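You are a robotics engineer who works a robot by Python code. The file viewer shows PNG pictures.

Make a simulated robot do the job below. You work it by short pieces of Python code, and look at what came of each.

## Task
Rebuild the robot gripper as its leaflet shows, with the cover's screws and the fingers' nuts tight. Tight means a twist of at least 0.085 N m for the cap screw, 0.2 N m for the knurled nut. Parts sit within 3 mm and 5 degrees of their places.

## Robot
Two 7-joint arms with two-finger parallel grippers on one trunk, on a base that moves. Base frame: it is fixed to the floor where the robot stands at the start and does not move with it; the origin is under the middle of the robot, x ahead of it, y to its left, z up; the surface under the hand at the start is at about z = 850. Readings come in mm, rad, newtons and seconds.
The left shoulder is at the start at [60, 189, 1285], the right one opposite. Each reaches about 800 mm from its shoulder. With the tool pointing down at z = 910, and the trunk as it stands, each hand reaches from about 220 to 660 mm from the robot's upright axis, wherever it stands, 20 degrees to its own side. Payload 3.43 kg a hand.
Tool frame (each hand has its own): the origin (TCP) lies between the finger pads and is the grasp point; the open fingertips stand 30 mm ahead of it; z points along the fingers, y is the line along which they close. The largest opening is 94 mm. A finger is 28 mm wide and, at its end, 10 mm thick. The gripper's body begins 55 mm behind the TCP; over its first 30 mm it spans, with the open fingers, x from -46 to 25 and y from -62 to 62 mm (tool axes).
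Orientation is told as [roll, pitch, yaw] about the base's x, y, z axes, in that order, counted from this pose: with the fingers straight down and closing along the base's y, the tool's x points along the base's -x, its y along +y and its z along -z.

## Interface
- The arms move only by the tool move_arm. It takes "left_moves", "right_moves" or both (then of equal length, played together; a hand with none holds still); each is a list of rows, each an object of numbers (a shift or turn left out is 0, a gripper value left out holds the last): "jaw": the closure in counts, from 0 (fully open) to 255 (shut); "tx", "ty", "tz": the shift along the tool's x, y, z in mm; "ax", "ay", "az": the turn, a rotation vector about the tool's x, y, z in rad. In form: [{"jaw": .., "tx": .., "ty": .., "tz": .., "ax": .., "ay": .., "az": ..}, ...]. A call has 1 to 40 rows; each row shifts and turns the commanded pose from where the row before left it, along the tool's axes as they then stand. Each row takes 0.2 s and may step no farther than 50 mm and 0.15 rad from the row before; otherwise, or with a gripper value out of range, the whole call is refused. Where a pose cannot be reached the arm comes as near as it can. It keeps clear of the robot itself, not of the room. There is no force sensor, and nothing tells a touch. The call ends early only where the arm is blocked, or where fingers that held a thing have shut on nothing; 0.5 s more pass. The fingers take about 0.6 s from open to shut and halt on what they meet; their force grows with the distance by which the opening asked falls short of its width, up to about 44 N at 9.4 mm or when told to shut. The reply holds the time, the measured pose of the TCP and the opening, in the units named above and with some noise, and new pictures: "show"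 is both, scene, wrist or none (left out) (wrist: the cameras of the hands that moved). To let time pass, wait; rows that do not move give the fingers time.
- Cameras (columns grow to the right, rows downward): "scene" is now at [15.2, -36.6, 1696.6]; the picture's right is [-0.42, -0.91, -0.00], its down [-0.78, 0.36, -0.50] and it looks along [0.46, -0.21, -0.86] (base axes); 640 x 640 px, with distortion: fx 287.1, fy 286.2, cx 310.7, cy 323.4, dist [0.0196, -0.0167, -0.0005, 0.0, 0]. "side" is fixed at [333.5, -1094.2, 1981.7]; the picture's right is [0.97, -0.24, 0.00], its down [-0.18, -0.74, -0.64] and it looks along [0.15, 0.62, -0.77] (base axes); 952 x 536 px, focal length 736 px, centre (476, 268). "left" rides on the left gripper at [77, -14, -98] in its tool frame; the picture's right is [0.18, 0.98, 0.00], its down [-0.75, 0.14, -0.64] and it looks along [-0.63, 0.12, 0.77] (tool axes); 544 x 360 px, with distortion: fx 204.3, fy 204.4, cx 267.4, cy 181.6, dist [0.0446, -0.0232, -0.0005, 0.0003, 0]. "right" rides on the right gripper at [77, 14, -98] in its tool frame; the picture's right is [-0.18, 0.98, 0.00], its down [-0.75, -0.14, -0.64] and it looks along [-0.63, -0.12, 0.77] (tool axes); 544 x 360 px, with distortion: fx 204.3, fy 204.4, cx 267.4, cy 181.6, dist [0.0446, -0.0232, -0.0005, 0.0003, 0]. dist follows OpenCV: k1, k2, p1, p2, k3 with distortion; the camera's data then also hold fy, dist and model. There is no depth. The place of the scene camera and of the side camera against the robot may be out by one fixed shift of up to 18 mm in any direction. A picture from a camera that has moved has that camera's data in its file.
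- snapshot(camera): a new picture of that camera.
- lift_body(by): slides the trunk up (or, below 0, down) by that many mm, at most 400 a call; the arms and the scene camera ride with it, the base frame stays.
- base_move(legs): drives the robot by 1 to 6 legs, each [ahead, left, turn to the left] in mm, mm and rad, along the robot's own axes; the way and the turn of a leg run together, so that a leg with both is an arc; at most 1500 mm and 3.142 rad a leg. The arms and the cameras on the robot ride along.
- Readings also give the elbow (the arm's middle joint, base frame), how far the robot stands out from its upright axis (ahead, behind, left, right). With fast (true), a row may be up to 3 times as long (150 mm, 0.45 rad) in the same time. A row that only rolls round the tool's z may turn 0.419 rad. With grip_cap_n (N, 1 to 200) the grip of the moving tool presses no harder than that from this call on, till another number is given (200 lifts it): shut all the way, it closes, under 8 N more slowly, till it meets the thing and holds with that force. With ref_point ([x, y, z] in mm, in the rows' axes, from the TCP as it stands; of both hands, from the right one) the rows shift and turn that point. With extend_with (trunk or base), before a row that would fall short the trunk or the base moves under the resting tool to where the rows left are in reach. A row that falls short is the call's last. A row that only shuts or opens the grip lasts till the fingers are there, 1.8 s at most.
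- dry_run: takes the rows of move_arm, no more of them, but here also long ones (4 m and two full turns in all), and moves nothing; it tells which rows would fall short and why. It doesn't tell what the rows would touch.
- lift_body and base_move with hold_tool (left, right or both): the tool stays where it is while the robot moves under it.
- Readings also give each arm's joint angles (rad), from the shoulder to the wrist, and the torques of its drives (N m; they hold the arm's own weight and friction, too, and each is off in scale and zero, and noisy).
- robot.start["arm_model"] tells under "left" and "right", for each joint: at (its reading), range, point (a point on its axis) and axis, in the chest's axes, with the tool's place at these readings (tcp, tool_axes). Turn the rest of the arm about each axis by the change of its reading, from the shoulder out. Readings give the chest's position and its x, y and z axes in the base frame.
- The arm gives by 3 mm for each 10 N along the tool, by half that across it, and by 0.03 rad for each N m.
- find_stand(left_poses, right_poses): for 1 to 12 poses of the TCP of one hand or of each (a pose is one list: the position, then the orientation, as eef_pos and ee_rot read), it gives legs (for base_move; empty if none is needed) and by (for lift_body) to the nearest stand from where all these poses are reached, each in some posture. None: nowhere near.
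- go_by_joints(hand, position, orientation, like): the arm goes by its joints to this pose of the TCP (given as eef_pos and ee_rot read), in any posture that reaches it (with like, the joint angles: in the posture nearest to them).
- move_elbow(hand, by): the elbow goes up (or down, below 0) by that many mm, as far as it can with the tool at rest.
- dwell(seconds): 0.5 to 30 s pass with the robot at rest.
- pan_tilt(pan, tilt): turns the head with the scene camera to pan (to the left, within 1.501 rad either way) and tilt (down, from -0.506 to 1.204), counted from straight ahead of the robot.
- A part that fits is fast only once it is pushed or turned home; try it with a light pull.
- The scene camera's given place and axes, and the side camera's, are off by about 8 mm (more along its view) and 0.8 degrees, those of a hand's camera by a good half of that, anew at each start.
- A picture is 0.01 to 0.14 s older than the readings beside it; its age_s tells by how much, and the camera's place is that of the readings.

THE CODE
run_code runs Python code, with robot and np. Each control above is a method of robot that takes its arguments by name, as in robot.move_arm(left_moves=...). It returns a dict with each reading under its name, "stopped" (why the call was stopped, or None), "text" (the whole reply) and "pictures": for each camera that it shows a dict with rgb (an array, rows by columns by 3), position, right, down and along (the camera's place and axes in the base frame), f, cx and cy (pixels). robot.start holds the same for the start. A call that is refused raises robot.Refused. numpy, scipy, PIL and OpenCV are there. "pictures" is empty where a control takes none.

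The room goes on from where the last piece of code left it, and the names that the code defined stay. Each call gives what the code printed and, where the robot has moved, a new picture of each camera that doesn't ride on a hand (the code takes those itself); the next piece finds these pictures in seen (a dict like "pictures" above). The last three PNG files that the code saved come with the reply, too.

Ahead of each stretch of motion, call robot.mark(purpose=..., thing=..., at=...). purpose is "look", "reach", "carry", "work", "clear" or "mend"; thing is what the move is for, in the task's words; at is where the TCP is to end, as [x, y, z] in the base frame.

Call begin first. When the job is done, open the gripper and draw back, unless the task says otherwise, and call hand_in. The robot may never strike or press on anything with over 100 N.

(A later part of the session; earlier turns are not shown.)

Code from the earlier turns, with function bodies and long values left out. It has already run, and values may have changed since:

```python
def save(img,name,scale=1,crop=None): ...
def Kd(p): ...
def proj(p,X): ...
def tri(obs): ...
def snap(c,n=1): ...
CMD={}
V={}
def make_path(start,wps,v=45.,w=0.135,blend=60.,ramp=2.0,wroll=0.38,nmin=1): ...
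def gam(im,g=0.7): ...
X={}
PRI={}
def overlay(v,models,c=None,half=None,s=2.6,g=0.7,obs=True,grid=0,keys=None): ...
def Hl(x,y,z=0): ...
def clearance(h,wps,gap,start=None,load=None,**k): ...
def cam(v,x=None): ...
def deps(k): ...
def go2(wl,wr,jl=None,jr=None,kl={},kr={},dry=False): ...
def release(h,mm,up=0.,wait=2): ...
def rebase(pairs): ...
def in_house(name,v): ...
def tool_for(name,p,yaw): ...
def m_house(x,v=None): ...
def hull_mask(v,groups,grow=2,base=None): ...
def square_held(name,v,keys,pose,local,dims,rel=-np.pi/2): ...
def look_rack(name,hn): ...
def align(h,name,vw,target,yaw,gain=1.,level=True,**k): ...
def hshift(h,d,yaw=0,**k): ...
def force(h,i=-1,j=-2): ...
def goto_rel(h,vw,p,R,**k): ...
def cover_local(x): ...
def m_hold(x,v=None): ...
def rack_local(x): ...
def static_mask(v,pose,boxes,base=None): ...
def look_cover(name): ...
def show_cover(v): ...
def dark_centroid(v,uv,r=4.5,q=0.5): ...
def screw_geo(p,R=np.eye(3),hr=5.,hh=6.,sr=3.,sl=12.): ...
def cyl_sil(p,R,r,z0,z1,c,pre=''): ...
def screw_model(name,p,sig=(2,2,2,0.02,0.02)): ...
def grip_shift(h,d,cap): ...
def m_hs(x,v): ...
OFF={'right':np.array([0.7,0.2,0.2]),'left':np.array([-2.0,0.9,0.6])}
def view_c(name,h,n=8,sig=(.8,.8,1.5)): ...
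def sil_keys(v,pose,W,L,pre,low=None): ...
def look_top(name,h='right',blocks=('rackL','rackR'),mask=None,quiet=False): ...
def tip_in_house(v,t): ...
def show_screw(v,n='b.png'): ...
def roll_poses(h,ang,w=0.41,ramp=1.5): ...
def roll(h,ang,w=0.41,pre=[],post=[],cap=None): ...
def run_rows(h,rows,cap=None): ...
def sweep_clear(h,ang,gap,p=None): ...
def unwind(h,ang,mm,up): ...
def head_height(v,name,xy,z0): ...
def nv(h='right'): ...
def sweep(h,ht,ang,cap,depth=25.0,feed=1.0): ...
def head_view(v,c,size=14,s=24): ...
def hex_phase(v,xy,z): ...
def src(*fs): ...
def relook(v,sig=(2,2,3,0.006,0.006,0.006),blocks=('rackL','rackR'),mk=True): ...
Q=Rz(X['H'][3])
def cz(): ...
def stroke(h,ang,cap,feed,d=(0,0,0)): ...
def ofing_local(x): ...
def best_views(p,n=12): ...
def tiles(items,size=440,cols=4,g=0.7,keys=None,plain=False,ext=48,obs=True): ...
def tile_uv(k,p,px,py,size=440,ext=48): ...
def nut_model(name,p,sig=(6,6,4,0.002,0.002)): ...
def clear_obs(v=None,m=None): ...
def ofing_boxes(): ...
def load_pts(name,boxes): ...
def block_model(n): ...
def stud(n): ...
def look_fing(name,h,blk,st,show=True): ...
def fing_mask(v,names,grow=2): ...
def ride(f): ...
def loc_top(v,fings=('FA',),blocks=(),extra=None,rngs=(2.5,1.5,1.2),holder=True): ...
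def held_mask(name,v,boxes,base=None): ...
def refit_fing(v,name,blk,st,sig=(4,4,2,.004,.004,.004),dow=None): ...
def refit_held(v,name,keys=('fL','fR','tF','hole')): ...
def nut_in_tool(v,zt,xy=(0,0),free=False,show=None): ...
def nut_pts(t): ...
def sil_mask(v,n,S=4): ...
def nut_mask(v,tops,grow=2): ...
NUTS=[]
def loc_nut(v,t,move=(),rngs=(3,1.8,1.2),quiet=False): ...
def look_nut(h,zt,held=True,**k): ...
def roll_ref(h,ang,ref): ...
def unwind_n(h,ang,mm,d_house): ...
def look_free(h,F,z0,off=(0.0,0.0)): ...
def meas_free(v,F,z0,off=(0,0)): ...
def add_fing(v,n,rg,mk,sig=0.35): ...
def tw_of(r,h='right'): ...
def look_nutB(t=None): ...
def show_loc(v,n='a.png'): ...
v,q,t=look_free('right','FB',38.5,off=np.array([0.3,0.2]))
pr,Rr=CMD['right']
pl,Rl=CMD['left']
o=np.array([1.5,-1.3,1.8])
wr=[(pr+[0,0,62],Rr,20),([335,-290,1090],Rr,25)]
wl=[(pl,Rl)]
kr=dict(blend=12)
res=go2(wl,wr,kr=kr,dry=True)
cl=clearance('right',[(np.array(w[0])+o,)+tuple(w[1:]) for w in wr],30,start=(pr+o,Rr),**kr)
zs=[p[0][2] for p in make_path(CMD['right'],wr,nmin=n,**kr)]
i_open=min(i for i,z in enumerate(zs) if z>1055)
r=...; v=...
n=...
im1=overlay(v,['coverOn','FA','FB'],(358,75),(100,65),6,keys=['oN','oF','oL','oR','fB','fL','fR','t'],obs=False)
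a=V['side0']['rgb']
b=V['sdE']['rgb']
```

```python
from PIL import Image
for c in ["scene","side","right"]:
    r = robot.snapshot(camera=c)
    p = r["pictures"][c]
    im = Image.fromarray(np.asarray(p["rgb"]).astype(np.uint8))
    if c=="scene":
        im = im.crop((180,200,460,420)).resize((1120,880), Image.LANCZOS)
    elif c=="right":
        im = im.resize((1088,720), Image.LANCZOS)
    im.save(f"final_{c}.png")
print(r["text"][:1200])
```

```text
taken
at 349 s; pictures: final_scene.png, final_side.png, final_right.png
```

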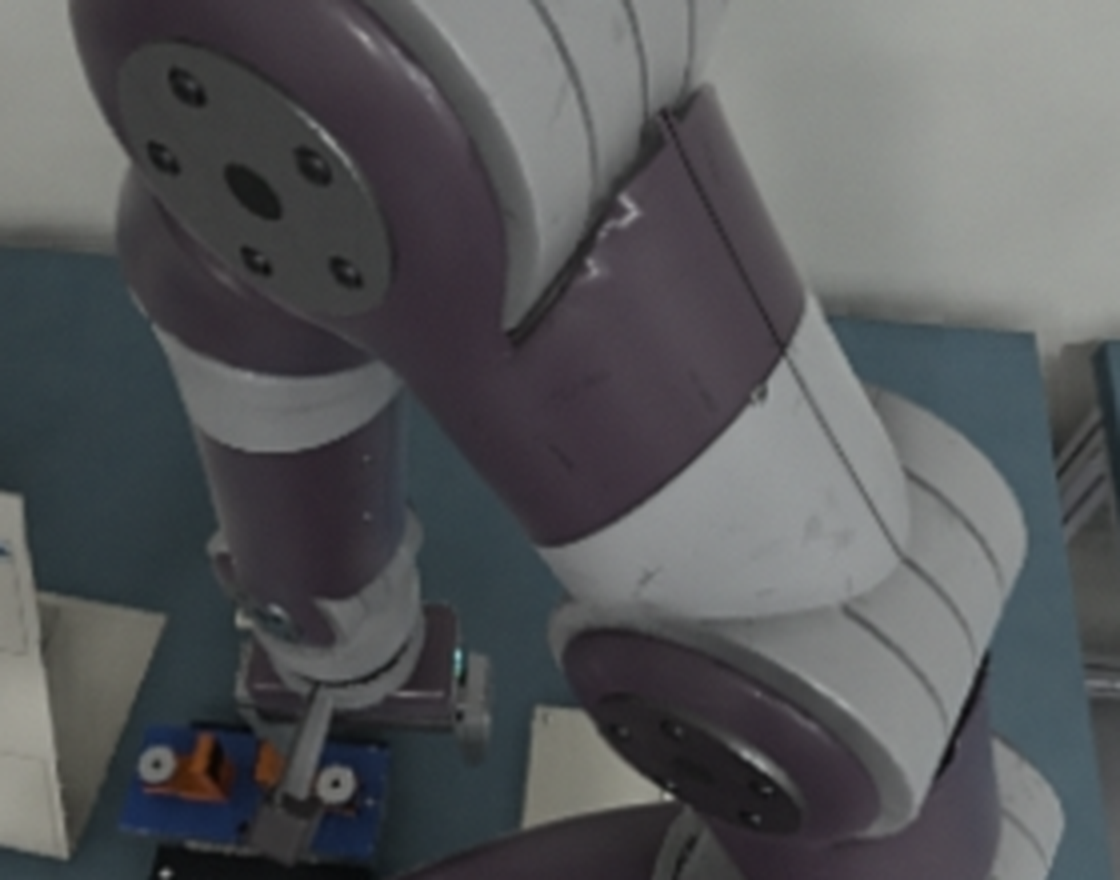

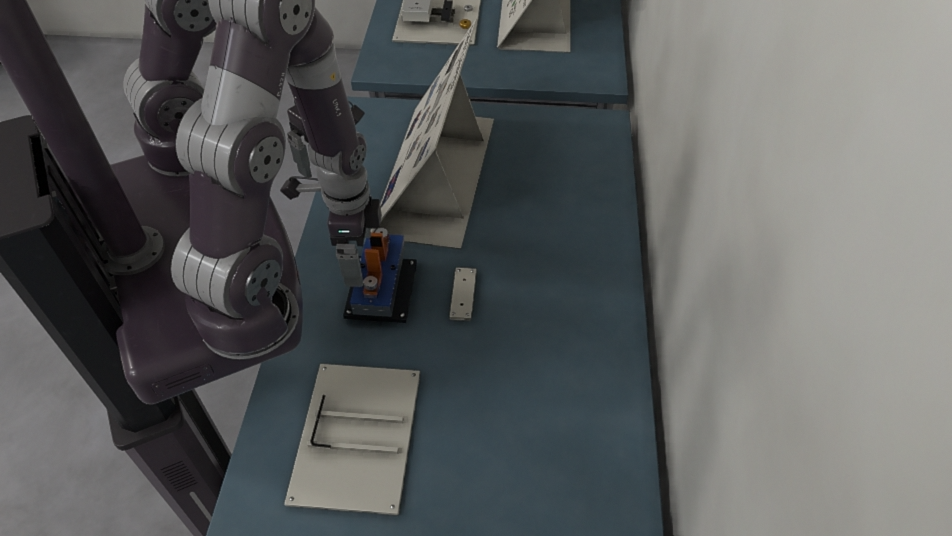

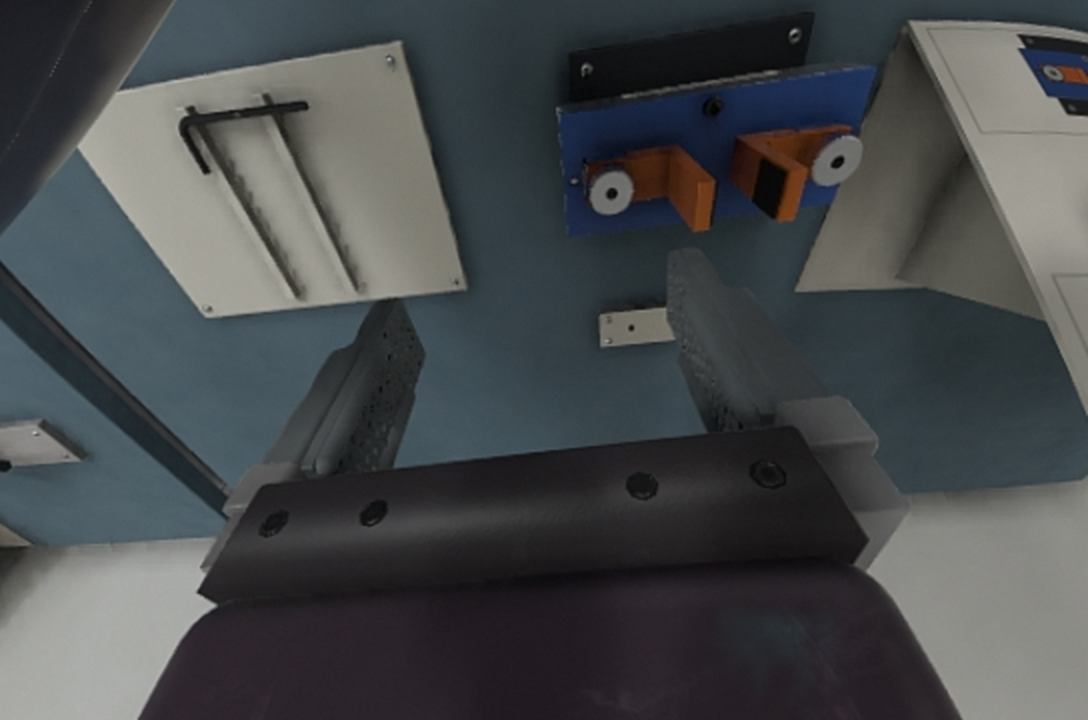

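Request:
hand_in()

```text
Handed in.
```

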